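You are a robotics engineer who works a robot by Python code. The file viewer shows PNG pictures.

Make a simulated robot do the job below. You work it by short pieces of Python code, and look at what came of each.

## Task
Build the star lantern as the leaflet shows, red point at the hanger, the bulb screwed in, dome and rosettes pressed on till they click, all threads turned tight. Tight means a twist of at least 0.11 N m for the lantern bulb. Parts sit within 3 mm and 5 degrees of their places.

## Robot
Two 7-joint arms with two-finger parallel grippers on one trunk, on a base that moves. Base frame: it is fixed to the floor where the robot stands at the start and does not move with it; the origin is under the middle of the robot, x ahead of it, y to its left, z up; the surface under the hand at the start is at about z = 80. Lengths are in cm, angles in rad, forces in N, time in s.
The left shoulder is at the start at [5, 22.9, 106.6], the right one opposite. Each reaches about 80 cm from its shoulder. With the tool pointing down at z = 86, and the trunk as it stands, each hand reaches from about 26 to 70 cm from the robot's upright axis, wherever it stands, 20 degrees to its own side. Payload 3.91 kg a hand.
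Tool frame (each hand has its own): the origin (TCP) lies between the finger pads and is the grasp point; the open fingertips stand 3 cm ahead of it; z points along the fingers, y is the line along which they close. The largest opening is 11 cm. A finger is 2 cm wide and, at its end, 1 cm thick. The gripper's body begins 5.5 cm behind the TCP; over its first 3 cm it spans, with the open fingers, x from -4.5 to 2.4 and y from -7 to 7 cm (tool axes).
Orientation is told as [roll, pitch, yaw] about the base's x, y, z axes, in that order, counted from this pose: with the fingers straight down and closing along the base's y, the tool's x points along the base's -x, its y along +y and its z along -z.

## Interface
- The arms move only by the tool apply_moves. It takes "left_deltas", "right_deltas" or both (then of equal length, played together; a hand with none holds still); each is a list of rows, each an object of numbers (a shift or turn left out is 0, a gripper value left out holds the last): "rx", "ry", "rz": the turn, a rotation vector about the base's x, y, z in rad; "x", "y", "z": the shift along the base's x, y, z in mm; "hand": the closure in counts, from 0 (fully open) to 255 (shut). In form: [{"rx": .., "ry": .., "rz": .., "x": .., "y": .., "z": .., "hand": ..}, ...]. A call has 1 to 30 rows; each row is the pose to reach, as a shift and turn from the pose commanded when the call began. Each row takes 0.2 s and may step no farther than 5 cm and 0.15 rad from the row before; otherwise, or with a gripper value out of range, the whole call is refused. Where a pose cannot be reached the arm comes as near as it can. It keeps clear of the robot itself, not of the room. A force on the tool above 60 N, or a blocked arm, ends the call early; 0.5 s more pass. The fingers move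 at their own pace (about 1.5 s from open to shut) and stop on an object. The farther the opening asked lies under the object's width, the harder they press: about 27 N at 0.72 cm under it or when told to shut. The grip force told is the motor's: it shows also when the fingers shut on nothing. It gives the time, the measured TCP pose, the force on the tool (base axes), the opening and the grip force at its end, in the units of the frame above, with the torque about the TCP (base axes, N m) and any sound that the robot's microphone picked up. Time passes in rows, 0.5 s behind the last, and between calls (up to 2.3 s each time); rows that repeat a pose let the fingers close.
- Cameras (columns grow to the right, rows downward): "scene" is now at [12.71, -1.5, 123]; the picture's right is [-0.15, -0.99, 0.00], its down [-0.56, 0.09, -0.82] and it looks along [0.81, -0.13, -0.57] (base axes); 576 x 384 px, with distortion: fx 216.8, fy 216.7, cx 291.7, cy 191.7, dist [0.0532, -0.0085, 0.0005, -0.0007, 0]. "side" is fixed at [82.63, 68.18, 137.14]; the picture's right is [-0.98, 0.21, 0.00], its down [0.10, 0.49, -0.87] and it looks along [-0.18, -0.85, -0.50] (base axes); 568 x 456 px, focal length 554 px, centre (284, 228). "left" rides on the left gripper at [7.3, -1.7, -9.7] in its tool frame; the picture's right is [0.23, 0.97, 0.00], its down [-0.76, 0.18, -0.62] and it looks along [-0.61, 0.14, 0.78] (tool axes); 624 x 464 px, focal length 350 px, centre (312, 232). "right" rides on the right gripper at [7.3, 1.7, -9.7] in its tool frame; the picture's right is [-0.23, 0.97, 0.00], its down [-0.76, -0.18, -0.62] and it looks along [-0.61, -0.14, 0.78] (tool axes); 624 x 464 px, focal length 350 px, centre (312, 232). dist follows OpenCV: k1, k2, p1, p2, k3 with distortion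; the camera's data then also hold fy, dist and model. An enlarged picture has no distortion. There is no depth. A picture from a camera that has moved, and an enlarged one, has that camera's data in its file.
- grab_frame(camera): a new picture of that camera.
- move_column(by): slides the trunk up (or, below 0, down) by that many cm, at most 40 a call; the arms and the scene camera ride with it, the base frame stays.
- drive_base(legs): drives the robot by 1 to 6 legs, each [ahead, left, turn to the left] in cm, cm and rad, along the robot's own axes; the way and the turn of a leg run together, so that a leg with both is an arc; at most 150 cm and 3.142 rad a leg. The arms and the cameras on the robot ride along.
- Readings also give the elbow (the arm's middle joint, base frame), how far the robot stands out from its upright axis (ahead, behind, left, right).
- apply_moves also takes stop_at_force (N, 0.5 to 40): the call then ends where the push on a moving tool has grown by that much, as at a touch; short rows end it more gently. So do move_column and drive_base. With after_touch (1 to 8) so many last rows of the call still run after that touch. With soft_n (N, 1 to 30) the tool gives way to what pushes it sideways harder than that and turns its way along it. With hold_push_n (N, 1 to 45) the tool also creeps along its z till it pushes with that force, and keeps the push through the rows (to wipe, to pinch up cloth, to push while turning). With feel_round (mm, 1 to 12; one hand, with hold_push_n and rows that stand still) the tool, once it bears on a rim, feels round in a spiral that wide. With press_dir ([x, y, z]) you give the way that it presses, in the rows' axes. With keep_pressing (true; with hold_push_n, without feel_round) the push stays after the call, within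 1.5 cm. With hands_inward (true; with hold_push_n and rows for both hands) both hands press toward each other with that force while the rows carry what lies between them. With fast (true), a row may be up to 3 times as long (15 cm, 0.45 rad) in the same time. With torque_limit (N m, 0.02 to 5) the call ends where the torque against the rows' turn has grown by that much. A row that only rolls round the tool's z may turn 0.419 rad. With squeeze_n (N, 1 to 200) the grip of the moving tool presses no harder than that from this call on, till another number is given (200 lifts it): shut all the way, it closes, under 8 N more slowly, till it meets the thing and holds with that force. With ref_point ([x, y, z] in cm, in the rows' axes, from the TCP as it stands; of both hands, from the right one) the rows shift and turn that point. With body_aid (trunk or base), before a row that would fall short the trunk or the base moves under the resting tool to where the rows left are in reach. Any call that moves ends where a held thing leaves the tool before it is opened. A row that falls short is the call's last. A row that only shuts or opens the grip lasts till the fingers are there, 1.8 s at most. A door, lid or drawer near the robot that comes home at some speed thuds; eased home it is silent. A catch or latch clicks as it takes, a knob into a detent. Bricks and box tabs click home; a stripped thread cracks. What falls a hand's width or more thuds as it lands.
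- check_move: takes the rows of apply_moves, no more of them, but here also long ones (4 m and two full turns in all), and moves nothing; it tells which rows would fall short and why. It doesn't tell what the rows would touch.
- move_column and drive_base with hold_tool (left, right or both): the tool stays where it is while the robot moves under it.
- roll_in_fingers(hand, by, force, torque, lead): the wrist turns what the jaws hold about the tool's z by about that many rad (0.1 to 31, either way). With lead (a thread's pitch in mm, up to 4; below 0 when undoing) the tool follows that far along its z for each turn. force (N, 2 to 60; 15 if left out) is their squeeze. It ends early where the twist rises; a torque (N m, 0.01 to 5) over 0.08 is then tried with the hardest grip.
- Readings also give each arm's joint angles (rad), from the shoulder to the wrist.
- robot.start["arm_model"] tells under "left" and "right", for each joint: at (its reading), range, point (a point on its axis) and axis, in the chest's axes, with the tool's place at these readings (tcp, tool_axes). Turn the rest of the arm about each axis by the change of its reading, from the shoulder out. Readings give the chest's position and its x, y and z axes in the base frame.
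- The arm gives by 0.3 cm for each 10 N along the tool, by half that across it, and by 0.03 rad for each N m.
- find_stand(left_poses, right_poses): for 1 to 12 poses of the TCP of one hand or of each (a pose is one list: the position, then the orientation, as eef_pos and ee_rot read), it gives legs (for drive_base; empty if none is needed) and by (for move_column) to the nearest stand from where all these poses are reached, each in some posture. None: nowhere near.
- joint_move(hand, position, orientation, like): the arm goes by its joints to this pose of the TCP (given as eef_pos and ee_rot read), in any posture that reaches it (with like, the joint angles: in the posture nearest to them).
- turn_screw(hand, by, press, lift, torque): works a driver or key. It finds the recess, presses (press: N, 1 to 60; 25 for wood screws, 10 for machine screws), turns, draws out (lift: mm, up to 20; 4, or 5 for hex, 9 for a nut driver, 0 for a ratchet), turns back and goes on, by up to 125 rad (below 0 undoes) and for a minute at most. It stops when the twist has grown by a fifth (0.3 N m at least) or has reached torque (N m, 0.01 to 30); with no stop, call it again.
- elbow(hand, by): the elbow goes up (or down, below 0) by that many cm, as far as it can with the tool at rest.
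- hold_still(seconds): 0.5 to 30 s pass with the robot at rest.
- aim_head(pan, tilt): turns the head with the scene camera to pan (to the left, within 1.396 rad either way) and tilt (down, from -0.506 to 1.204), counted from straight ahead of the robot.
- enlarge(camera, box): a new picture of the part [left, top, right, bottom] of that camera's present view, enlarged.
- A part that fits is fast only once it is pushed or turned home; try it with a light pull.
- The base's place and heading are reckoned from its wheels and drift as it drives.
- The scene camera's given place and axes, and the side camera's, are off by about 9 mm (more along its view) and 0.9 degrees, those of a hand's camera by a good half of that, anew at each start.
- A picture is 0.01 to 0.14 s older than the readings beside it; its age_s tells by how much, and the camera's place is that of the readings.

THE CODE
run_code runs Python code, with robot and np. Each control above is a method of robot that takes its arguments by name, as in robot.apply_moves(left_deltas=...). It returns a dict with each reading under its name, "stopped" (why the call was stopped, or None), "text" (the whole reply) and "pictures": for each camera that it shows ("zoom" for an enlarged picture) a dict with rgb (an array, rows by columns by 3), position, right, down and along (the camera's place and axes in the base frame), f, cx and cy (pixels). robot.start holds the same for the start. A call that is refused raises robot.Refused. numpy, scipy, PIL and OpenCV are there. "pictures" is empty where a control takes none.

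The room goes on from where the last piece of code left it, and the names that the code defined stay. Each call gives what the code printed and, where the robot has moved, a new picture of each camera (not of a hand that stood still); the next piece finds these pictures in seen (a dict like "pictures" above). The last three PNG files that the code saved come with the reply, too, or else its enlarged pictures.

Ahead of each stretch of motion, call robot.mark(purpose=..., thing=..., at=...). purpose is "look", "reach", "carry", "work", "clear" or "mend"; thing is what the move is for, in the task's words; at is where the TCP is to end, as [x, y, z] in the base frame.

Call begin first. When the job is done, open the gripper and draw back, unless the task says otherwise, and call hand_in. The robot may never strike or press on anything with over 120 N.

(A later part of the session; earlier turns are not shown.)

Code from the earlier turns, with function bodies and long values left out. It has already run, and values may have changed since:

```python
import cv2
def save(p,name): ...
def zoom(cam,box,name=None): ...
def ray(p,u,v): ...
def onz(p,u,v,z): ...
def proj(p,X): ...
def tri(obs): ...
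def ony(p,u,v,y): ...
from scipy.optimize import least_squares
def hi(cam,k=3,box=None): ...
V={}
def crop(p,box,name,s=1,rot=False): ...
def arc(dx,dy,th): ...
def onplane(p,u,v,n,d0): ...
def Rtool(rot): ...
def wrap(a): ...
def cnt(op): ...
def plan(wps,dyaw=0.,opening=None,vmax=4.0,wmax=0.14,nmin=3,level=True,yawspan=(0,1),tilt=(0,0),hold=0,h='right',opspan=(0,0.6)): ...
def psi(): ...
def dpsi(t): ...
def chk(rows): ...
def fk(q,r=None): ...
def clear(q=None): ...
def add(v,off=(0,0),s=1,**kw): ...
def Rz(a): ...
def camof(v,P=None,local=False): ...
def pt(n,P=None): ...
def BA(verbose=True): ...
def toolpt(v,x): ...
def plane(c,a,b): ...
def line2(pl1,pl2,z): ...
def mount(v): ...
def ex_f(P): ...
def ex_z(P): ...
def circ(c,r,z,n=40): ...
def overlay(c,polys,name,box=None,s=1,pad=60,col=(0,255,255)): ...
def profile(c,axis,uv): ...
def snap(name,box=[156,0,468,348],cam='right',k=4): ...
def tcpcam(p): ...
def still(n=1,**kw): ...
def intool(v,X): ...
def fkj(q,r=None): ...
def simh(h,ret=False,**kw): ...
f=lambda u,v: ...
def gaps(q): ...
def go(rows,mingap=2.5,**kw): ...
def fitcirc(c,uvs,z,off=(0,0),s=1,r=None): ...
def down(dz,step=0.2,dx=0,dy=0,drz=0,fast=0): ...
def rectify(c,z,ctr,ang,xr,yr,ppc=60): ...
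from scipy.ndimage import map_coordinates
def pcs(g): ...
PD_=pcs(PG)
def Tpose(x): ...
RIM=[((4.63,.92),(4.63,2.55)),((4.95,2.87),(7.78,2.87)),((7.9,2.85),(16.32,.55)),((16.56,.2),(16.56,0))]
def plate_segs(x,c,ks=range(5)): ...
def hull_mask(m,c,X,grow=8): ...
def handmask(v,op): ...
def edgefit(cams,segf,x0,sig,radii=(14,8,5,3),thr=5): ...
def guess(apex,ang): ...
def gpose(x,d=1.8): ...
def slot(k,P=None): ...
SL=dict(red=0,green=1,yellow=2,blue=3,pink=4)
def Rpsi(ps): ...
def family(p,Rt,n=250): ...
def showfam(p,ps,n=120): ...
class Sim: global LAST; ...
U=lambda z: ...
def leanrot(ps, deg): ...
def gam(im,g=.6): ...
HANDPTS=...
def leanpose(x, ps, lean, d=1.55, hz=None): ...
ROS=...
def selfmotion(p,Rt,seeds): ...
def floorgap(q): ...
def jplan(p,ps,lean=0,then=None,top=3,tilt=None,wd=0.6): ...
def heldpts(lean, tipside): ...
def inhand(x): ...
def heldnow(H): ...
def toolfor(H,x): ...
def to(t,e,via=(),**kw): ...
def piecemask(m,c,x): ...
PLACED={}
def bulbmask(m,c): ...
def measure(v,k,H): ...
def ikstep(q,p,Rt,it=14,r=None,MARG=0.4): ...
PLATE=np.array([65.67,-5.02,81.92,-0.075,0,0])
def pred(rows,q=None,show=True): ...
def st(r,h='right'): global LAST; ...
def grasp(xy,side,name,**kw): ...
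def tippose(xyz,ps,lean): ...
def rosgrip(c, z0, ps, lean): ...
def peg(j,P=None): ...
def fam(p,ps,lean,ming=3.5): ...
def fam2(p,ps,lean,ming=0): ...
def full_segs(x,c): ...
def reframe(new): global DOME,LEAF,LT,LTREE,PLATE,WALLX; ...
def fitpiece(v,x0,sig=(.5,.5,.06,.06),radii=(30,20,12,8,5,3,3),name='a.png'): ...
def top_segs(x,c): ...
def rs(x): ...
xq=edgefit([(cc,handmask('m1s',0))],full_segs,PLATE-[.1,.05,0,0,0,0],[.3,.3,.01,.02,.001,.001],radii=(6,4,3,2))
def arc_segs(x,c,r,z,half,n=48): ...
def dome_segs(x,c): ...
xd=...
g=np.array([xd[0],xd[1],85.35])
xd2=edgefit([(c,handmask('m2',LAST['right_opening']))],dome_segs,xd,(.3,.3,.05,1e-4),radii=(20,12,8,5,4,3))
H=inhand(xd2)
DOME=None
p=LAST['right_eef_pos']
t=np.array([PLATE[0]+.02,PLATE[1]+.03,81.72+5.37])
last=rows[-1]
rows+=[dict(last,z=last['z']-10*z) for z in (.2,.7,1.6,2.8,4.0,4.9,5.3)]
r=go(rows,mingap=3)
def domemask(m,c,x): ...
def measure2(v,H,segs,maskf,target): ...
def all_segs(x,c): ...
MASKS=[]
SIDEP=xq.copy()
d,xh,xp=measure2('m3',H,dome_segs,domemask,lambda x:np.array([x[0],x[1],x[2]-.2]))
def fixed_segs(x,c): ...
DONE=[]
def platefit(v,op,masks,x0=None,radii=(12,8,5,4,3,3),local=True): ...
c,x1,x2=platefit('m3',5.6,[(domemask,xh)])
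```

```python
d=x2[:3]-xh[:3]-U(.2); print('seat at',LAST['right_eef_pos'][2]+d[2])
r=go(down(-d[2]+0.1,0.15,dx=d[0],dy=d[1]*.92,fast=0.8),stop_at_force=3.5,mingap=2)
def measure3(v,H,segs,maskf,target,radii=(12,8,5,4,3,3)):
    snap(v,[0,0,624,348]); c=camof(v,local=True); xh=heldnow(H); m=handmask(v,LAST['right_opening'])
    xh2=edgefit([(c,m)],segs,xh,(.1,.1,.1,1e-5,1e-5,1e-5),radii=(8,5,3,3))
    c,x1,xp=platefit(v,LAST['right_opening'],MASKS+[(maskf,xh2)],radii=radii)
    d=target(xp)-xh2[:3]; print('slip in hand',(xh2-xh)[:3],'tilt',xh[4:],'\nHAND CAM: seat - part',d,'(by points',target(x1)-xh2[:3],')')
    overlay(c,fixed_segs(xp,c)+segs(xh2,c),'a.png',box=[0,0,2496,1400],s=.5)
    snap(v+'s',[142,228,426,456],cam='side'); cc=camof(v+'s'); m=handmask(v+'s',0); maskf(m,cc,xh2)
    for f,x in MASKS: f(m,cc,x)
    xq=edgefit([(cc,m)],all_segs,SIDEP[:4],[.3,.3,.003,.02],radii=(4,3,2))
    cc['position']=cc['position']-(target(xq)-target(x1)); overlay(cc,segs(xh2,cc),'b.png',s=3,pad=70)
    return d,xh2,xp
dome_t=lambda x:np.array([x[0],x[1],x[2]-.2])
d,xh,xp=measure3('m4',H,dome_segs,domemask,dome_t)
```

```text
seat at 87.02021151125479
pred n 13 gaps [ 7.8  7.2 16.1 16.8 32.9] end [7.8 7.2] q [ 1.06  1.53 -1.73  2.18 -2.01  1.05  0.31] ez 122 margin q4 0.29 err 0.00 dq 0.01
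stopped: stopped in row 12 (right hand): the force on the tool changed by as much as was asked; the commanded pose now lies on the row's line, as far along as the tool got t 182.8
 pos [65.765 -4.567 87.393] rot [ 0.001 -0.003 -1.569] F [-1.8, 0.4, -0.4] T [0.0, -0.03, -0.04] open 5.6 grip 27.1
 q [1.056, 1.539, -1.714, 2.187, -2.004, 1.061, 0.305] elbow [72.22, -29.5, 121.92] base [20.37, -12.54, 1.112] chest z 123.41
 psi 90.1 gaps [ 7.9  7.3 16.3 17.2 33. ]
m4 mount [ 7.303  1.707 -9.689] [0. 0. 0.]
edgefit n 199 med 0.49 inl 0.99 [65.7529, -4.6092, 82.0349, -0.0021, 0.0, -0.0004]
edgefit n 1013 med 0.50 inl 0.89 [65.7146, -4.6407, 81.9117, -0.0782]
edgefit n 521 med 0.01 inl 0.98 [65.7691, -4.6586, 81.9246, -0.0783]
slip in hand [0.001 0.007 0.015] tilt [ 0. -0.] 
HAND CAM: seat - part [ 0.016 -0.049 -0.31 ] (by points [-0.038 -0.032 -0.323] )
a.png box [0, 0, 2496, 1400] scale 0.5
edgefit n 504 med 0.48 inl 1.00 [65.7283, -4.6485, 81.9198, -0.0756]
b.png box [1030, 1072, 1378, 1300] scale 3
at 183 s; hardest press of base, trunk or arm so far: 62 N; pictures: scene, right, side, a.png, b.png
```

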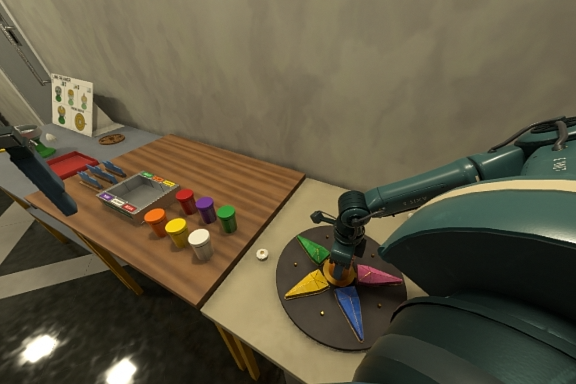

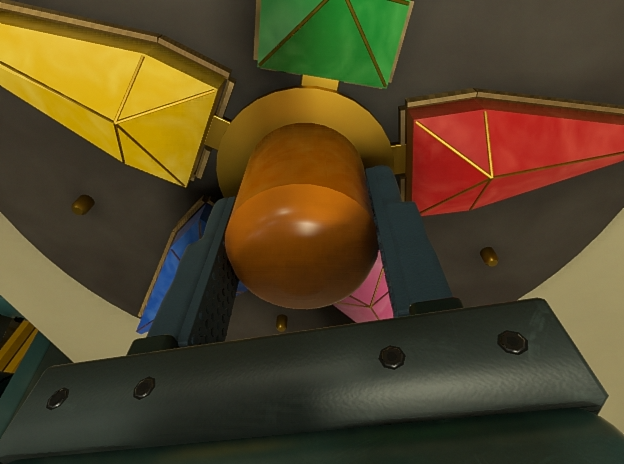

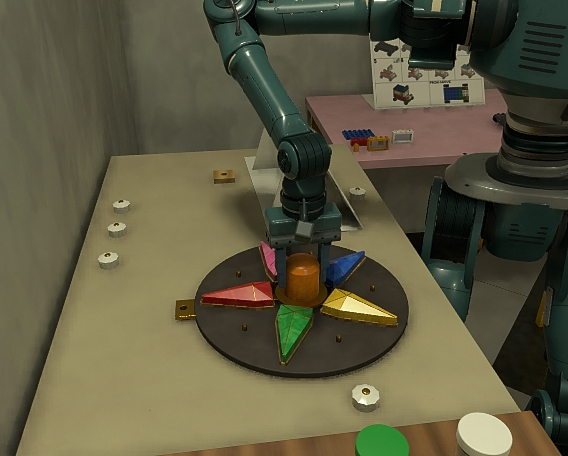

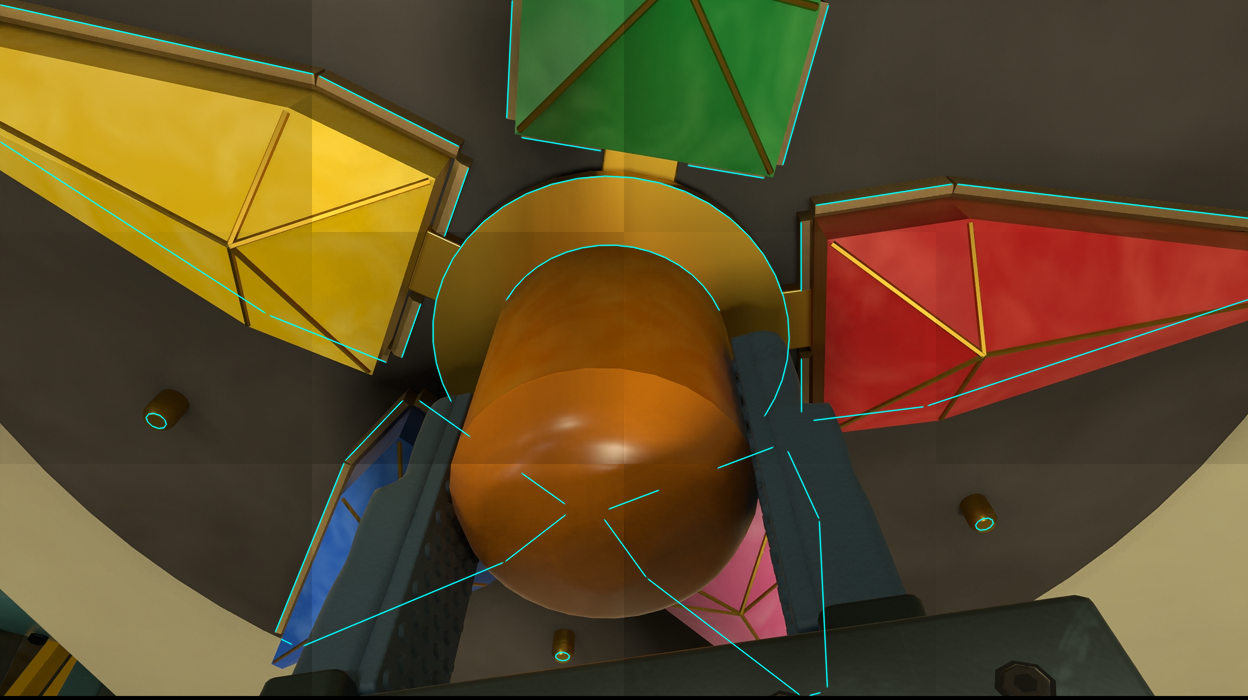

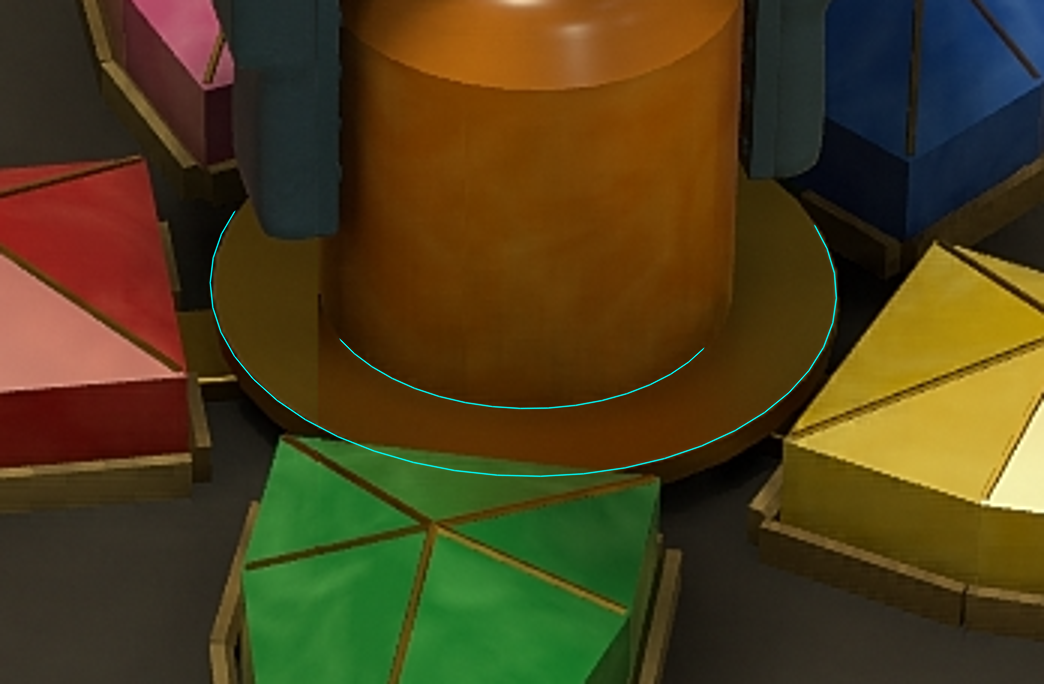

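```python
robot.mark(purpose="work",thing="dome",at=(LAST['right_eef_pos']+d).round(1).tolist())
r=go(down(1.1,0.125,dy=-.02),stop_at_force=22,mingap=2)
d,xh,xp=measure3('m5',H,dome_segs,domemask,dome_t)
```

```text
pred n 9 gaps [ 7.6  7.1 16.3 17.2 33. ] end [7.6 7.1] q [ 1.04  1.52 -1.73  2.16 -2.03  1.03  0.32] ez 121 margin q4 0.33 err 0.00 dq 0.00
stopped: stopped in row 9 (right hand): the force on the tool changed by as much as was asked; the commanded pose now lies on the row's line, as far along as the tool got t 185.3
 pos [65.835 -4.503 87.246] rot [ 0.003 -0.002 -1.568] F [-1.7, -1.4, 3.7] T [0.0, -0.06, 0.03] open 5.6 grip 26.2
 q [1.049, 1.538, -1.71, 2.185, -2.009, 1.059, 0.307] elbow [72.22, -29.5, 121.92] base [20.37, -12.54, 1.112] chest z 123.39
 > heard: snap
 psi 90.2 gaps [ 7.8  7.3 16.3 17.2 33. ]
m5 mount [ 7.303  1.707 -9.69 ] [-0. -0.  0.]
edgefit n 198 med 0.50 inl 0.99 [65.8254, -4.5349, 81.901, -0.001, 0.0017, -0.0026]
edgefit n 1027 med 0.51 inl 0.87 [65.7666, -4.5318, 81.8957, -0.0765]
edgefit n 537 med 0.01 inl 0.99 [65.8203, -4.5486, 81.9089, -0.0767]
slip in hand [-0.008  0.008  0.028] tilt [ 0.002 -0.003] 
HAND CAM: seat - part [-0.005 -0.014 -0.192] (by points [-0.059  0.003 -0.205] )
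a.png box [0, 0, 2496, 1400] scale 0.5
edgefit n 503 med 0.47 inl 1.00 [65.7179, -4.6417, 81.9198, -0.0756]
b.png box [1029, 1074, 1378, 1302] scale 3
at 185 s; hardest press of base, trunk or arm so far: 62 N; pictures: scene, side, a.png, b.png
```

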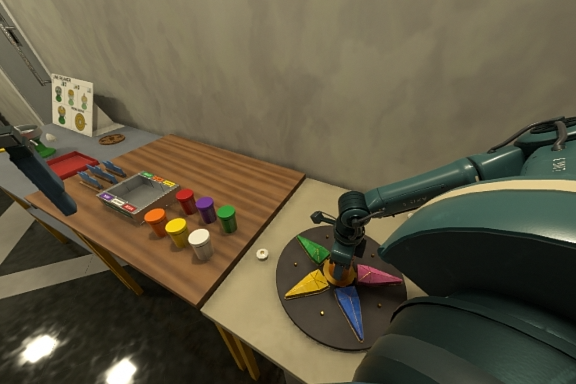

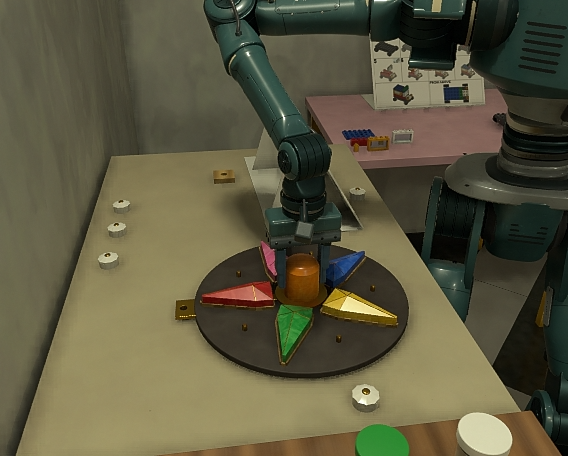

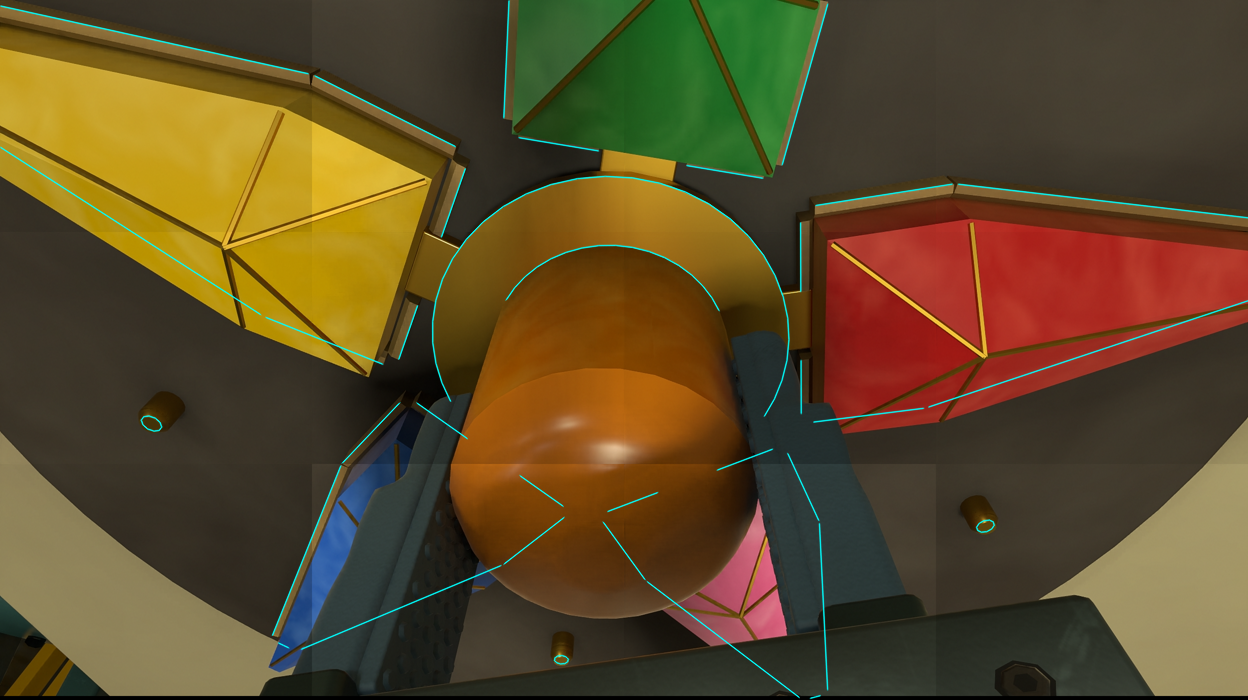

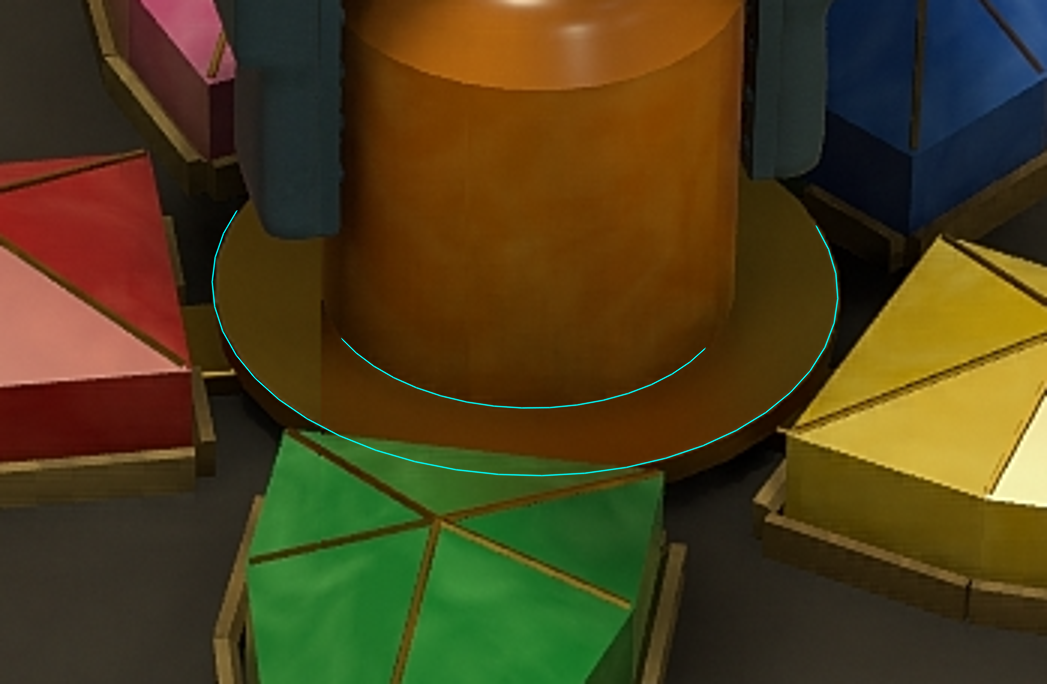

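```python
r=go([dict(z=1.0),dict(z=2.0),dict(z=2.8),dict(z=2.8),dict(z=2.8),dict(z=2.8)],mingap=2)
d,xh,xp=measure3('m6',H,dome_segs,domemask,dome_t)
```

```text
pred n 6 gaps [ 7.8  7.3 16.3 17.2 33. ] end [7.9 7.3] q [ 1.05  1.54 -1.71  2.19 -2.    1.07  0.3 ] ez 122 margin q4 0.32 err 0.00 dq 0.00
stopped: None t 186.7
 pos [65.829 -4.461 87.246] rot [ 0.003 -0.001 -1.568] F [-0.7, -0.3, -7.3] T [-0.03, -0.13, 0.0] open 5.6 grip 26.4
 q [1.049, 1.536, -1.709, 2.187, -2.011, 1.061, 0.311] elbow [72.02, -29.37, 121.5] base [20.37, -12.54, 1.112] chest z 123.41
 > right_mean force: [0.39, -2.31, -6.06]
 psi 90.1 gaps [ 7.8  7.3 16.4 17.3 33. ]
m6 mount [ 7.303  1.707 -9.69 ] [-0. -0.  0.]
edgefit n 198 med 0.48 inl 1.00 [65.8181, -4.4926, 81.9019, -0.0014, 0.0018, -0.0023]
edgefit n 1026 med 0.52 inl 0.87 [65.7593, -4.4896, 81.8957, -0.077]
edgefit n 536 med 0.01 inl 0.99 [65.813, -4.5063, 81.9092, -0.0771]
slip in hand [-0.007  0.008  0.029] tilt [ 0.002 -0.002] 
HAND CAM: seat - part [-0.005 -0.014 -0.193] (by points [-0.059  0.003 -0.206] )
a.png box [0, 0, 2496, 1400] scale 0.5
edgefit n 502 med 0.45 inl 1.00 [65.7093, -4.5978, 81.9198, -0.0759]
b.png box [1030, 1074, 1378, 1303] scale 3
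at 187 s; hardest press of base, trunk or arm so far: 62 N; pictures: scene, side, a.png, b.png
```

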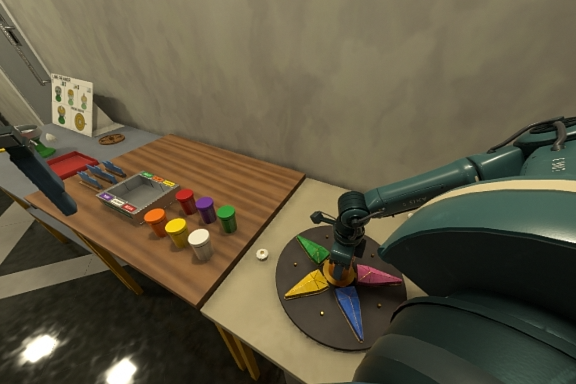

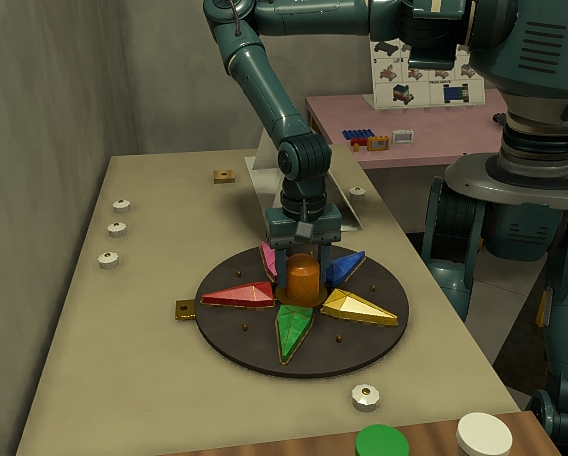

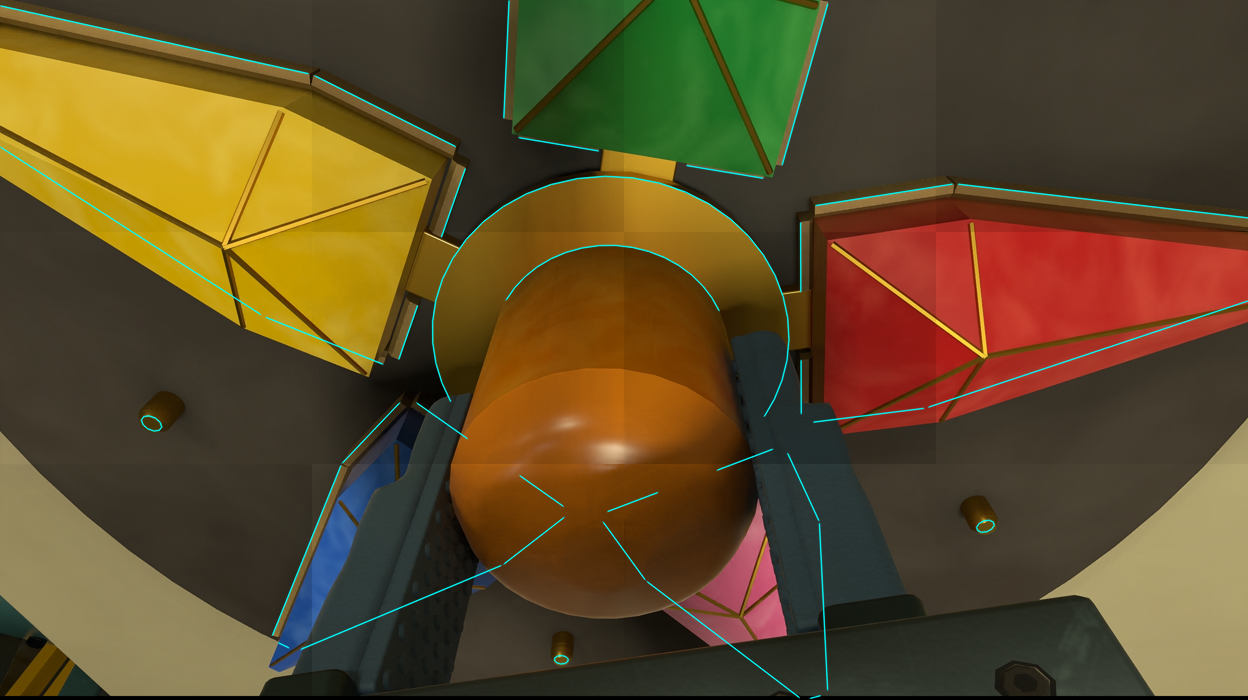

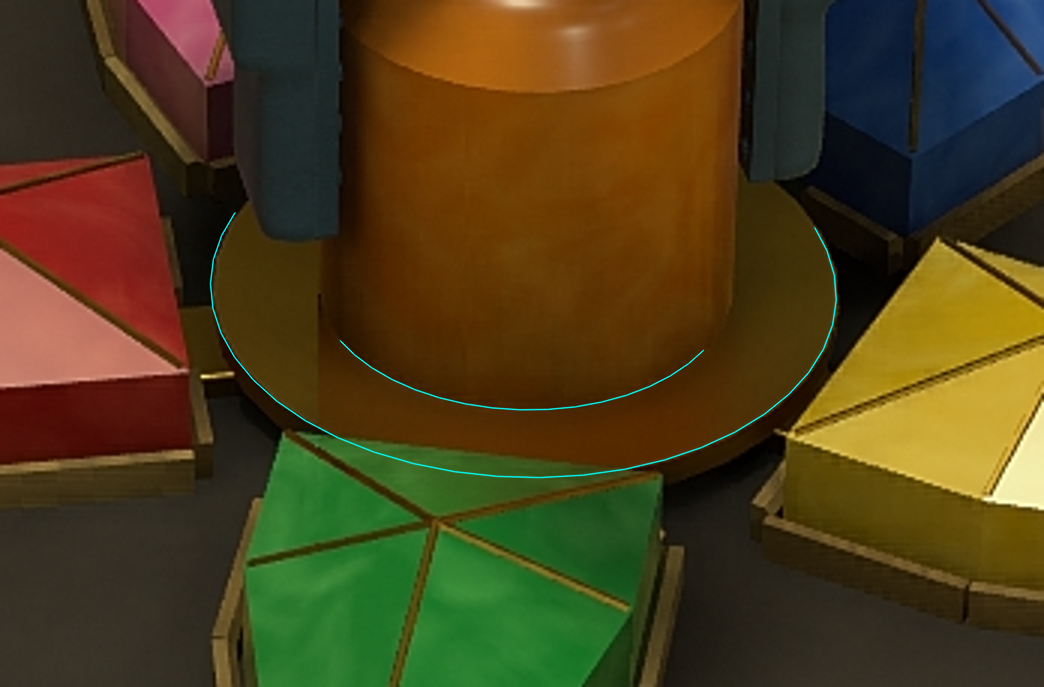

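```python
sS=seen['scene']; cS=camof('m6s')
print('green jar',tri([(sS,227,212),(cS,382*4,441*4)]),'white',tri([(sS,200,237),(cS,484*4,433*4)]))
print('wood corner',tri([(sS,199,302),(cS,531*4,411*4)]))
JAR=np.vstack([circ(tri([(sS,227,212),(cS,382*4,441*4)])[0],3,93),circ(tri([(sS,200,237),(cS,484*4,433*4)])[0],3,93)])
for ps in (45,60,90,130):
    g=rosgrip(ROS['rosl'],79.95,ps,0); Hh=g+HANDPTS@Rpsi(ps).T; print(ps,np.linalg.norm(Hh[:,None,:2]-JAR[None,:,:2],axis=2).min())
crop(V['b1'],(1700,550,2120,950),'a.png',s=2); zoom('side',[340,375,392,420],'b.png'); print(ROS)
```

```text
green jar (array([66.876, 32.332, 90.901]), [0.30514136922766294, 0.30514136922765245]) white (array([56.15 , 33.389, 90.524]), [0.2335612211785686, 0.23356122117855802])
wood corner (array([44.137, 25.75 , 82.621]), [0.5002020113928364, 0.5002020113928394])
45 5.2578351934434915
60 3.184405032097472
90 1.7812277527029812
130 3.3601556947374838
{'far1': array([ 97.642, -23.406,  81.975]), 'far2': array([ 96.593, -34.683,  81.978]), 'far3': array([ 96.09 , -44.822,  81.975]), 'rosl': array([62.481, 17.962, 81.978]), 'rosr': array([ 43.985, -40.074,  81.975])}
at 187 s; hardest press of base, trunk or arm so far: 62 N; pictures: a.png, b.png
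```

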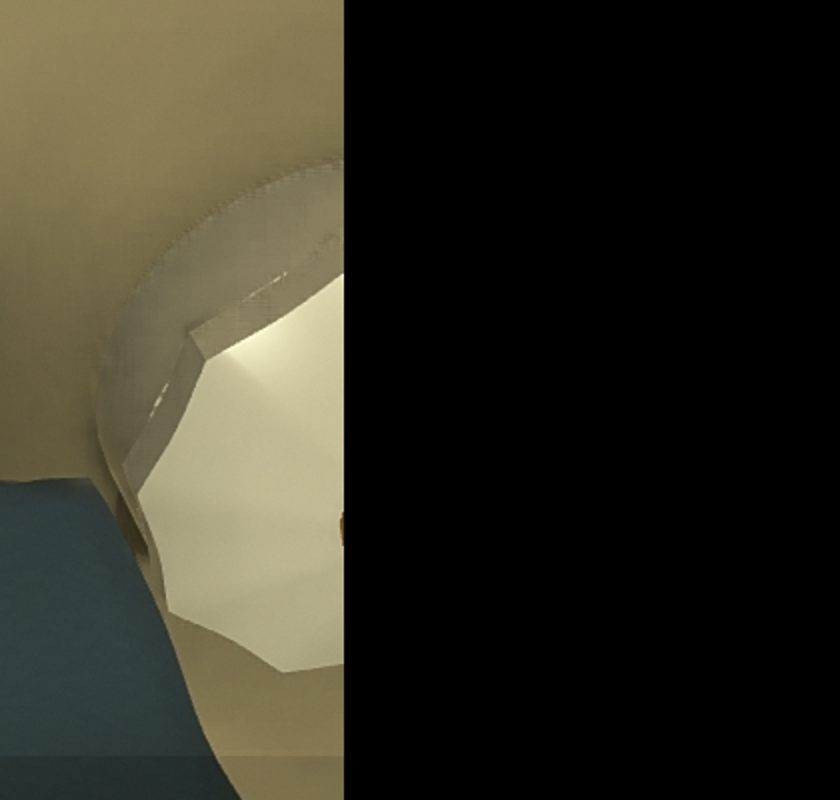

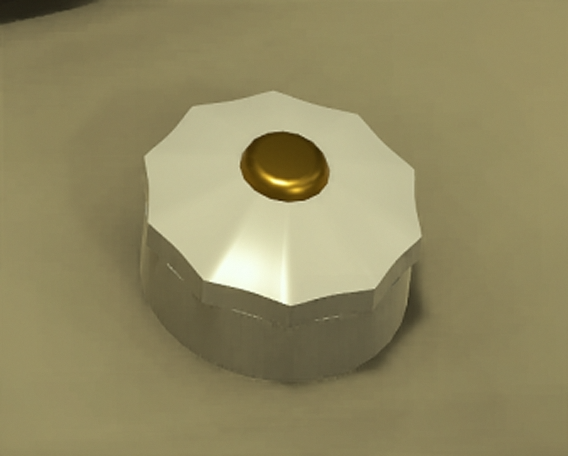

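```python
PLATE[:2]=[65.81,-4.53]; PLATE[3]=-.0775; SIDEP[:2]=[65.71,-4.60]
for k in PLACED: PLACED[k]=slot(SL[k])
MASKS=[(domemask,np.array([PLATE[0],PLATE[1],81.87]))]
def domegap(p,ps,lean):
    Rt=Rtool([0,np.radians(lean),np.radians(ps-180)]); B=np.array([[x,y,-5.5] for x in (-2.6,0,2.6) for y in np.linspace(-7,7,15)]+[[-4.8,y,-7] for y in np.linspace(-3,3,7)])
    Hh=p+B@Rt.T; return np.hypot(np.maximum(np.linalg.norm(Hh[:,:2]-PLATE[:2],axis=1)-2.85,0),np.maximum(Hh[:,2]-89,0)).min()
with Sim() as S_:
    p=LAST['right_eef_pos']
    g=rosgrip(ROS['rosl'],79.95,55,0); S_.go(plan([p+U(7),g+[0,-5,9],g+U(4.5)],dpsi(55)),'rosl'); S_.go(plan([g],vmax=2))
    t=rosgrip(peg(2),81.3,20,0); S_.go(plan([g+U(4),t+[0,5,6],t+U(2)],dpsi(20)),'peg2'); S_.go(down(2.5)); print(domegap(t,20,0),domegap(t,55,0))
    for n,pa,j,pb in (('far1',0,1,15),('far2',-10,0,-15),('far3',-20,4,10)):
        tl=leanrot(0,20)
        g=rosgrip(ROS[n],79.95,pa,20); S_.go(plan([t+U(7),t*.7+g*.3+U(12),g+[-6,2,8],g+[-.7,0,4.5]],dpsi(pa),tilt=tl),n); S_.go(plan([g],vmax=2,tilt=tl))
        t=rosgrip(peg(j),81.3,pb,20); S_.go(plan([g+[-1,0,4],t*.7+g*.3+U(11),t+U(7),t+U(2)],dpsi(pb),tilt=tl),'peg%d'%j); S_.go(down(2.5)); print(domegap(t,pb,20))
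```

```text
rosl pred n 14 gaps [ 7.5  7.4 16.3 17.  33. ] end [10.2 15.2] q [ 1.17  0.84 -1.55  1.65 -1.87  1.32  1.  ] ez 115 margin q4 0.21 err 0.00 dq 0.07
 pred n 4 gaps [ 9.9 14.8 38.4 38.4 36.3] end [ 9.9 14.8] q [ 1.1   0.8  -1.58  1.56 -1.91  1.23  0.98] ez 113 margin q6 0.69 err 0.00 dq 0.02
peg2 pred n 13 gaps [ 5.   5.9 17.2 14.8 35.8] end [5.  5.9] q [ 0.89  1.29 -1.68  2.42 -2.3   1.24  2.03] ez 117 margin q4 0.09 err 0.00 dq 0.08
 pred n 13 gaps [ 4.3  5.5 17.  14.8 41.8] end [4.3 5.5] q [ 0.84  1.25 -1.71  2.35 -2.36  1.19  2.04] ez 116 margin q4 0.10 err 0.00 dq 0.00
5.735595339154929 2.3994596299049573
far1 pred n 21 gaps [4.4 5.6 9.9 8.6 2.8] end [10.  12.2] q [ 1.05  1.75 -1.81  1.35 -1.6   0.6   0.85] ez 125 margin q4 0.00 err 2.78 dq 0.08
 pred n 4 gaps [ 8.4 11.4 22.1 26.3  2.1] end [ 8.4 11.4] q [ 1.    1.62 -1.92  1.21 -1.48  0.47  0.81] ez 123 margin q3 0.65 err 0.00 dq 0.03
peg1 pred n 21 gaps [ 6.   9.4 14.1 15.3  2.1] end [ 6. 10.] q [ 1.    1.08 -1.62  2.14 -2.43  1.43  2.08] ez 114 margin q4 0.21 err 0.00 dq 0.07
 pred n 13 gaps [ 5.7  9.7 26.  24.6 38.1] end [5.7 9.7] q [ 0.96  1.05 -1.65  2.08 -2.48  1.38  2.09] ez 113 margin q4 0.37 err 0.00 dq 0.00
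2.9223407250118463
far2 pred n 24 gaps [ 5.8  7.6  8.5 10.3  3.2] end [10.8 11.4] q [ 1.15  1.88 -2.04  1.29 -1.41  0.52  0.72] ez 126 margin q4 0.16 err 0.00 dq 0.07
 pred n 4 gaps [ 9.  10.7 21.3 23.2  2.5] end [ 9.  10.7] q [ 1.2   1.73 -2.27  1.14 -1.17  0.38  0.6 ] ez 123 margin q3 0.30 err 0.00 dq 0.06
peg0 pred n 20 gaps [ 5.7  9.4 14.4 15.7  2.6] end [5.7 9.4] q [ 0.95  1.28 -1.48  1.89 -2.23  1.33  2.15] ez 117 margin q3 0.30 err 0.00 dq 0.07
 pred n 13 gaps [ 5.2  9.  25.3 25.  25.5] end [5.2 9. ] q [ 0.92  1.25 -1.5   1.84 -2.27  1.28  2.17] ez 116 margin q5 0.60 err 0.00 dq 0.00
0.7884513749146067
far3 pred n 23 gaps [ 5.2  9.  11.4 13.   3.3] end [9.4 9.4] q [ 1.4   1.97 -2.27  1.08 -1.23  0.57  0.51] ez 124 margin q3 0.30 err 0.00 dq 0.08
 pred n 4 gaps [ 4.8  5.8 21.3 24.6  2. ] end [4.8 5.8] q [ 1.85  1.95 -2.57  0.91 -1.32  0.59  0.46] ez 119 margin q3 0.00 err 1.61 dq 0.11
peg4 pred n 19 gaps [4.8 3.  7.2 9.2 2.2] end [9.7 3. ] q [ 1.23  1.8  -2.05  2.19 -2.5   0.91  1.77] ez 124 margin q3 0.00 err 0.00 dq 0.07
 pred n 13 gaps [ 9.1  2.8  8.5 12.6 24.9] end [9.1 2.8] q [ 1.23  1.73 -2.13  2.13 -2.58  0.86  1.86] ez 123 margin q5 0.29 err 0.00 dq 0.00
0.622555487801745
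at 187 s; hardest press of base, trunk or arm so far: 62 N; pictures: none, as the robot has not moved
```

```python
with Sim() as S_:
    p=LAST['right_eef_pos']
    g=rosgrip(ROS['rosl'],79.95,55,0); S_.go(plan([p+U(7),g+[0,-5,9],g+U(4.5)],dpsi(55)),'rosl'); S_.go(plan([g],vmax=2))
    t=rosgrip(peg(0),81.3,35,0); S_.go(plan([g+U(4),t+[-3,3,6],t+U(2)],dpsi(35)),'peg0'); S_.go(down(2.5)); print(domegap(t,35,0))
    for n,pa,j,pb in (('far1',0,1,5),('far2',0,4,65),('far3',-20,None,10)):
        tl=leanrot(0,20)
        g=rosgrip(ROS[n],79.95,pa,20); S_.go(plan([t+U(7),t*.7+g*.3+U(11),g+[-6,2,8],g+[-.7,0,4.5]],dpsi(pa),tilt=tl),n)
        if j is None: q=LAST['right_joint angles']; S_.go(plan([g],vmax=2,tilt=tl)); S_.setq(q); S_.elbow(3)
        S_.go(plan([g],vmax=2,tilt=tl))
        if j is None: break
        t=rosgrip(peg(j),81.3,pb,20); S_.go(plan([g+[-1,0,4],t*.7+g*.3+U(10),t+U(7),t+U(2)],dpsi(pb),tilt=tl),'peg%d'%j); S_.go(down(2.5)); print(domegap(t,pb,20))
```

```text
rosl pred n 14 gaps [ 7.5  7.4 16.3 17.  33. ] end [10.2 15.2] q [ 1.17  0.84 -1.55  1.65 -1.87  1.32  1.  ] ez 115 margin q4 0.21 err 0.00 dq 0.07
 pred n 4 gaps [ 9.9 14.8 38.4 38.4 36.3] end [ 9.9 14.8] q [ 1.1   0.8  -1.58  1.56 -1.91  1.23  0.98] ez 113 margin q6 0.69 err 0.00 dq 0.02
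peg0 pred n 12 gaps [ 6.7 10.5 25.8 27.  20. ] end [ 6.7 10.5] q [ 1.06  1.36 -1.56  1.73 -1.77  1.11  0.92] ez 119 margin q6 0.68 err 0.00 dq 0.06
 pred n 13 gaps [ 6.2 10.1 25.8 27.1 20. ] end [ 6.2 10.1] q [ 1.02  1.32 -1.58  1.68 -1.78  1.05  0.92] ez 118 margin q4 0.79 err 0.00 dq 0.00
5.1835669947175465
far1 pred n 17 gaps [ 6.3 10.2 17.1 19.3  2.8] end [ 9.9 12.1] q [ 1.08  1.75 -1.84  1.35 -1.61  0.6   0.85] ez 125 margin q4 0.63 err 0.00 dq 0.06
 pred n 4 gaps [ 8.4 11.4 22.1 26.3  2.1] end [ 8.4 11.4] q [ 1.04  1.62 -1.95  1.21 -1.48  0.47  0.81] ez 123 margin q3 0.61 err 0.00 dq 0.03
peg1 pred n 21 gaps [ 6.8  9.1 14.3 15.5  2.1] end [ 6.8 11. ] q [ 1.05  1.04 -1.66  2.11 -2.37  1.48  2.25] ez 115 margin q4 0.25 err 0.00 dq 0.07
 pred n 13 gaps [ 6.5 10.6 27.2 25.6 38.6] end [ 6.5 10.6] q [ 1.01  1.01 -1.68  2.05 -2.42  1.43  2.26] ez 114 margin q4 0.41 err 0.00 dq 0.00
3.1770324099260723
far2 pred n 24 gaps [ 6.6  7.1  8.1 10.4  3.1] end [10.5 10.9] q [ 1.23  1.91 -2.09  1.27 -1.3   0.5   0.41] ez 125 margin q4 0.18 err 0.00 dq 0.07
 pred n 4 gaps [ 8.7 10.1 21.2 23.6  2.4] end [ 8.7 10.2] q [ 1.34  1.76 -2.38  1.12 -1.02  0.37  0.24] ez 123 margin q3 0.18 err 0.00 dq 0.07
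peg4 pred n 16 gaps [ 8.9  4.1  6.2 10.2  2.4] end [12.2  4.1] q [ 0.94  1.9  -1.85  2.07 -2.13  0.38  0.48] ez 128 margin q3 0.18 err 0.00 dq 0.07
 pred n 13 gaps [11.1  3.8  6.9 12.5 23.8] end [11.1  3.8] q [ 0.98  1.83 -1.95  2.01 -2.25  0.34  0.59] ez 126 margin q4 0.44 err 0.00 dq 0.01
3.568343563694298
far3 pred n 19 gaps [9.9 3.7 6.  9.5 3.3] end [ 9.9 10. ] q [ 1.33  1.94 -2.26  1.08 -1.14  0.53  0.49] ez 125 margin q4 0.29 err 0.00 dq 0.07
 pred n 4 gaps [ 6.3  7.5 21.3 24.6  1.3] end [6.3 7.5] q [ 1.74  1.89 -2.57  0.91 -1.13  0.52  0.41] ez 120 margin q3 0.00 err 3.23 dq 0.09
elbow -> [ 0.36  1.78 -1.86  1.08 -0.06  0.35 -0.13] [ 69.6 -33.7 127.5]
 pred n 4 gaps [ 8.6 11.2 21.3 24.3  2.6] end [ 8.6 11.2] q [ 0.44  1.62 -2.02  0.91  0.15  0.36 -0.26] ez 123 margin q3 0.54 err 0.00 dq 0.05
at 187 s; hardest press of base, trunk or arm so far: 62 N; pictures: none, as the robot has not moved
```

```python
p=LAST['right_eef_pos']
robot.mark(purpose="clear",thing="dome",at=(p+U(7)).round(1).tolist())
r=go([dict(z=-1.6),dict(z=-1.6,hand=cnt(7.2))],mingap=2)
assert r['right_opening']>6.8
g=rosgrip(ROS['rosl'],79.95,55,0); robot.mark(purpose="reach",thing="rosette",at=g.round(1).tolist())
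rows=plan([p+U(4),p+U(7),g+[0,-8,10],g+U(4.2)],dpsi(55),yawspan=(.25,1),opening=5.4,opspan=(.55,1),vmax=3.6)
r=go(rows,mingap=3)
snap('o1'); c=camof('o1',local=True)
x=[*ROS['rosl'][:2],79.95]
overlay(c,[circ(x,1.8,79.95),circ(x,1.8,81.4),circ(x,.55,81.85)],'a.png',s=3,pad=40)
```

```text
pred n 2 gaps [ 7.8  7.3 16.4 17.3 33. ] end [7.8 7.3] q [ 1.05  1.53 -1.71  2.18 -2.01  1.06  0.31] ez 122 margin q4 0.33 err 0.00 dq 0.00
stopped: None t 187.4
 pos [65.724 -4.458 87.304] rot [ 0.     0.006 -1.567] F [-1.0, -0.5, -0.6] T [-0.01, -0.03, 0.02] open 7.17 grip 0.1
 q [1.047, 1.543, -1.709, 2.187, -2.009, 1.047, 0.304] elbow [72.06, -29.69, 121.94] base [20.38, -12.54, 1.112] chest z 123.42
 psi 90.2 gaps [ 7.9  7.2 16.2 17.2 32.9]
pred n 15 gaps [ 7.5  7.3 16.2 16.7 32.8] end [10.1 15. ] q [ 1.16  0.84 -1.55  1.65 -1.87  1.31  0.99] ez 115 margin q4 0.21 err 0.00 dq 0.07
stopped: None t 190.8
 pos [62.486 17.914 87.327] rot [ 0.004 -0.006 -2.185] F [-0.3, 0.8, 0.1] T [0.0, -0.03, 0.04] open 5.35 grip 0.1
 q [1.145, 0.84, -1.527, 1.641, -1.876, 1.326, 0.991] elbow [71.56, -9.59, 114.2] base [20.37, -12.54, 1.112] chest z 123.42
 psi 54.8 gaps [10.  14.9 38.5 38.5 36.3]
o1 mount [ 7.303  1.707 -9.69 ] [ 0. -0.  0.]
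a.png box [1035, 454, 1401, 835] scale 3
at 191 s; hardest press of base, trunk or arm so far: 62 N; pictures: scene, right, side, a.png
```

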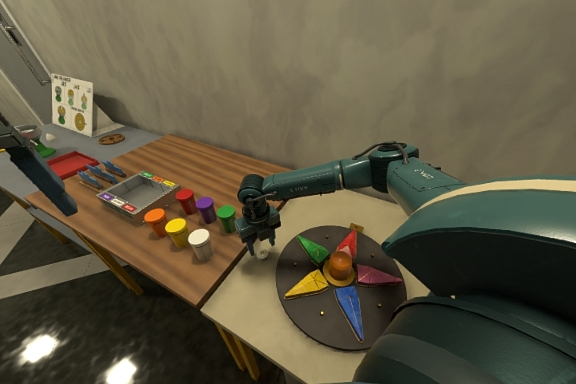

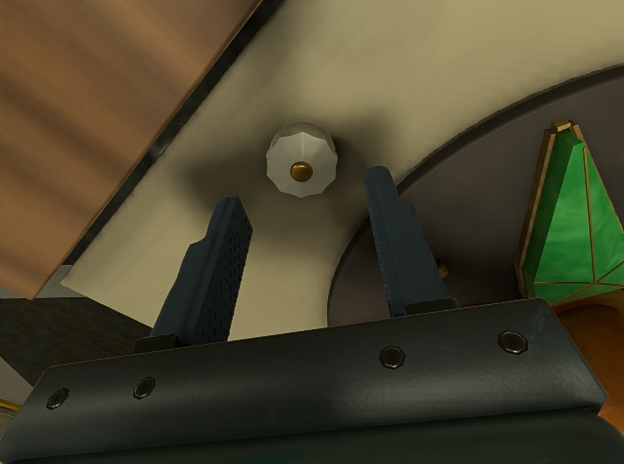

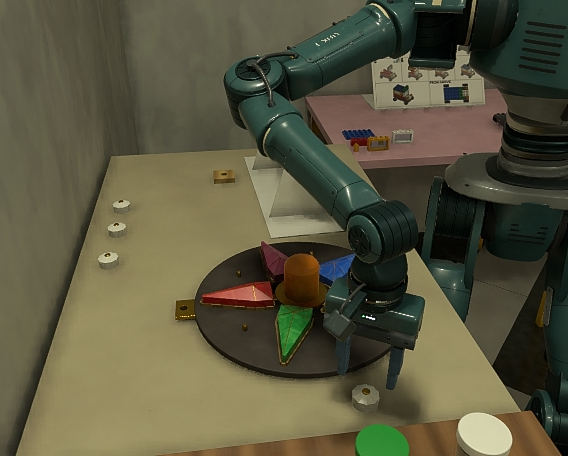

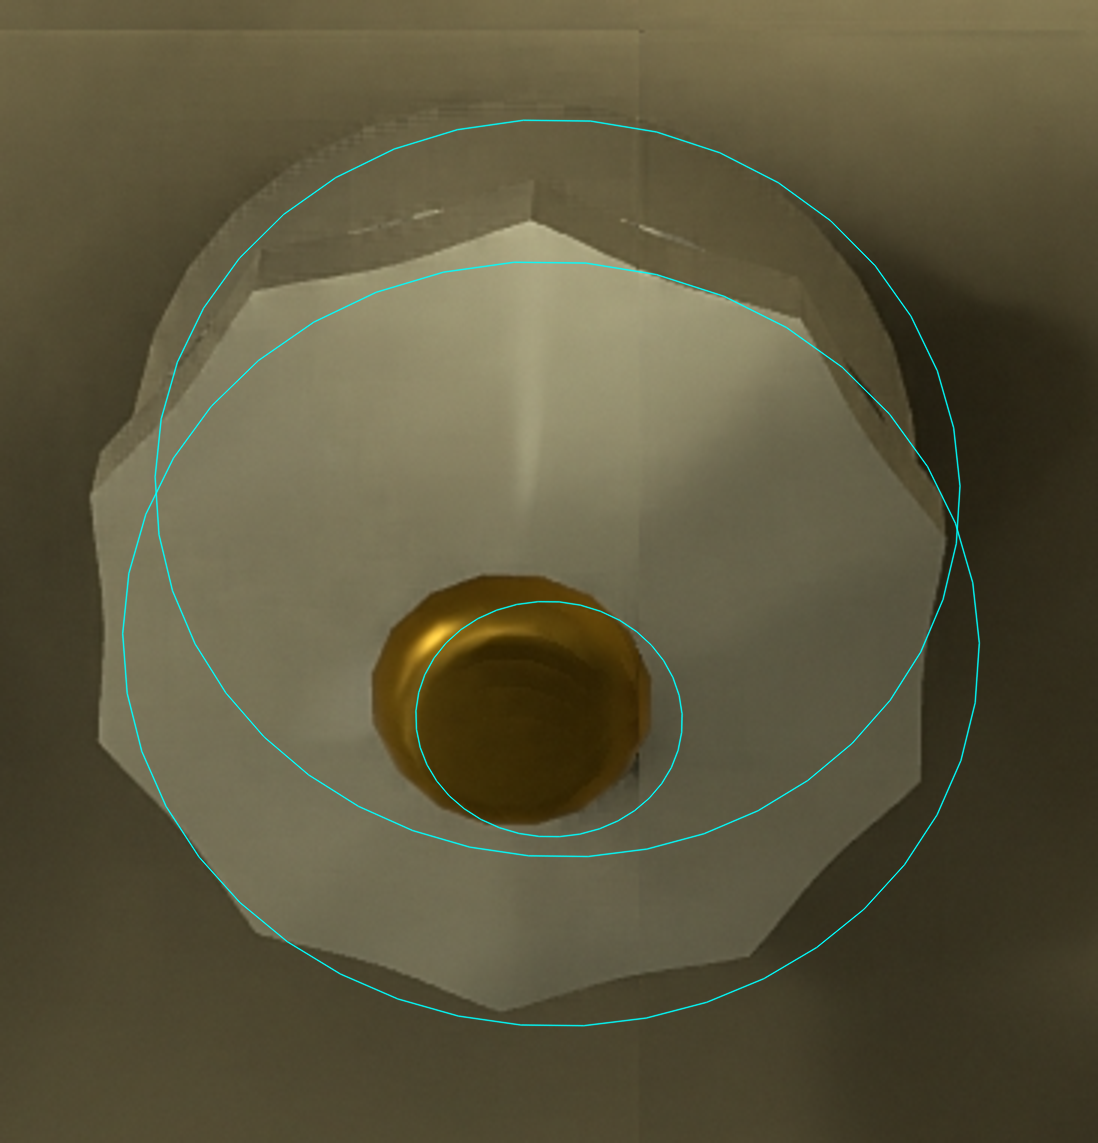

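```python
V['side_ros']=dict(zoom('side',[340,375,392,420]),cam='side',stand=0); cs=camof('side_ros')
f1=lambda L:np.array(L)/3+[1035,454]
def cf_(c,uv,z,ctr): return np.array([np.linalg.norm(onz(c,u,v,z)[:2]-ctr) for u,v in uv])
VT=f1([(531,220),(800,318),(946,537),(920,781),(749,957),(503,1011),(258,934),(99,742),(90,496),(253,291)])
def rs(x):
    a,b=x[:2],x[2:4]; rv,zv,rb,rk,zk,rl=x[4:]; z=79.95
    return np.r_[cf_(c,VT,z+zv,a)-rv,cf_(c,f1([(510,102),(230,215),(150,345),(850,275),(700,140)]),z,a)-rb,cf_(c,f1([(372,695),(651,695),(512,573)]),z+zk,a)-rk,cf_(c,f1([(389,267),(660,279)]),z+zv,a)-rl,
      cf_(cs,[(273,91),(358,114),(414,169),(421,237),(374,290),(289,306),(203,282),(147,222),(144,156),(192,106)],z+zv,b)-rv,cf_(cs,[(285,384),(190,358),(380,353)],z,b)-rb,cf_(cs,[(240,168),(330,171),(288,202)],z+zk,b)-rk]
o=least_squares(rs,[62.5,18,62.5,18,1.8,1.4,1.75,.57,1.85,1.68]); print(o.x,np.abs(o.fun).max()); RG=o.x[4:]
def ros_segs(x,c):
    Rm,t=Tpose(x); a=np.radians(np.arange(21)*18.); rr=np.where(np.arange(21)%2==0,RG[0],RG[5])
    P=np.stack([rr*np.cos(a),rr*np.sin(a),0*a+RG[1]],1)@Rm.T+t
    return list(zip(P[:-1],P[1:]))+arc_segs(x,c,RG[3],RG[4],90,16)
def rosmask(m,c,x): hull_mask(m,c,np.vstack([circ(x,1.8,x[2]),circ(x,1.8,x[2]+1.5),circ(x,.6,x[2]+2.1)]))
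def fitros(v,x0,name='a.png'):
    c=camof(v,local=True); m=handmask(v,LAST['right_opening'])
    # coarse: the brass knob
    u0=proj(c,np.array([x0[0],x0[1],x0[2]+RG[4]+.04])); R=int(np.linalg.norm(proj(c,np.array([x0[0],x0[1],x0[2]+RG[4]])+c['right']*1.25)-u0))
    hsv=cv2.cvtColor(c['rgb'],cv2.COLOR_RGB2HSV); k=np.zeros(m.shape,np.uint8); cv2.circle(k,tuple(int(q) for q in u0),R,1,-1); k=k*(hsv[...,1]>150)*(hsv[...,0]<35)
    cn=max(cv2.findContours(k.astype(np.uint8),cv2.RETR_EXTERNAL,cv2.CHAIN_APPROX_NONE)[0],key=cv2.contourArea); M=cv2.moments(cv2.convexHull(cn))
    X=onz(c,M['m10']/M['m00']+.5,M['m01']/M['m00']+.5,x0[2]+RG[4]+.04)
    gray=cv2.GaussianBlur(c['rgb'].astype(np.float32).mean(2),(0,0),2); G=np.hypot(cv2.Sobel(gray,cv2.CV_32F,1,0),cv2.Sobel(gray,cv2.CV_32F,0,1)); best=[]
    for a in np.radians(np.arange(0,36,2.)):
        Pp=proj(c,np.vstack([np.linspace(p,q,5) for p,q in ros_segs([X[0],X[1],x0[2],a],c)[:20]])); best.append((map_coordinates(G,[Pp[:,1],Pp[:,0]],order=1).sum(),a))
    x=edgefit([(c,m)],ros_segs,np.array([X[0],X[1],x0[2],max(best)[1]]),(.2,.2,.06,.2),radii=(7,5,4,3,3))
    if name: overlay(c,ros_segs(x,c)+arc_segs(x,c,RG[2],0,70),name,s=2,pad=50)
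    return x
xr=fitros('o1',[*ROS['rosl'][:2],79.95])
```

```text
[62.519 18.195 62.528 18.098  1.844  1.566  1.719  0.576  2.073  1.707] 0.051468394142490714
edgefit n 131 med 0.01 inl 1.00 [62.5158, 18.1869, 79.9304, 0.0359]
a.png box [1014, 436, 1400, 841] scale 2
at 191 s; hardest press of base, trunk or arm so far: 62 N; pictures: a.png
```

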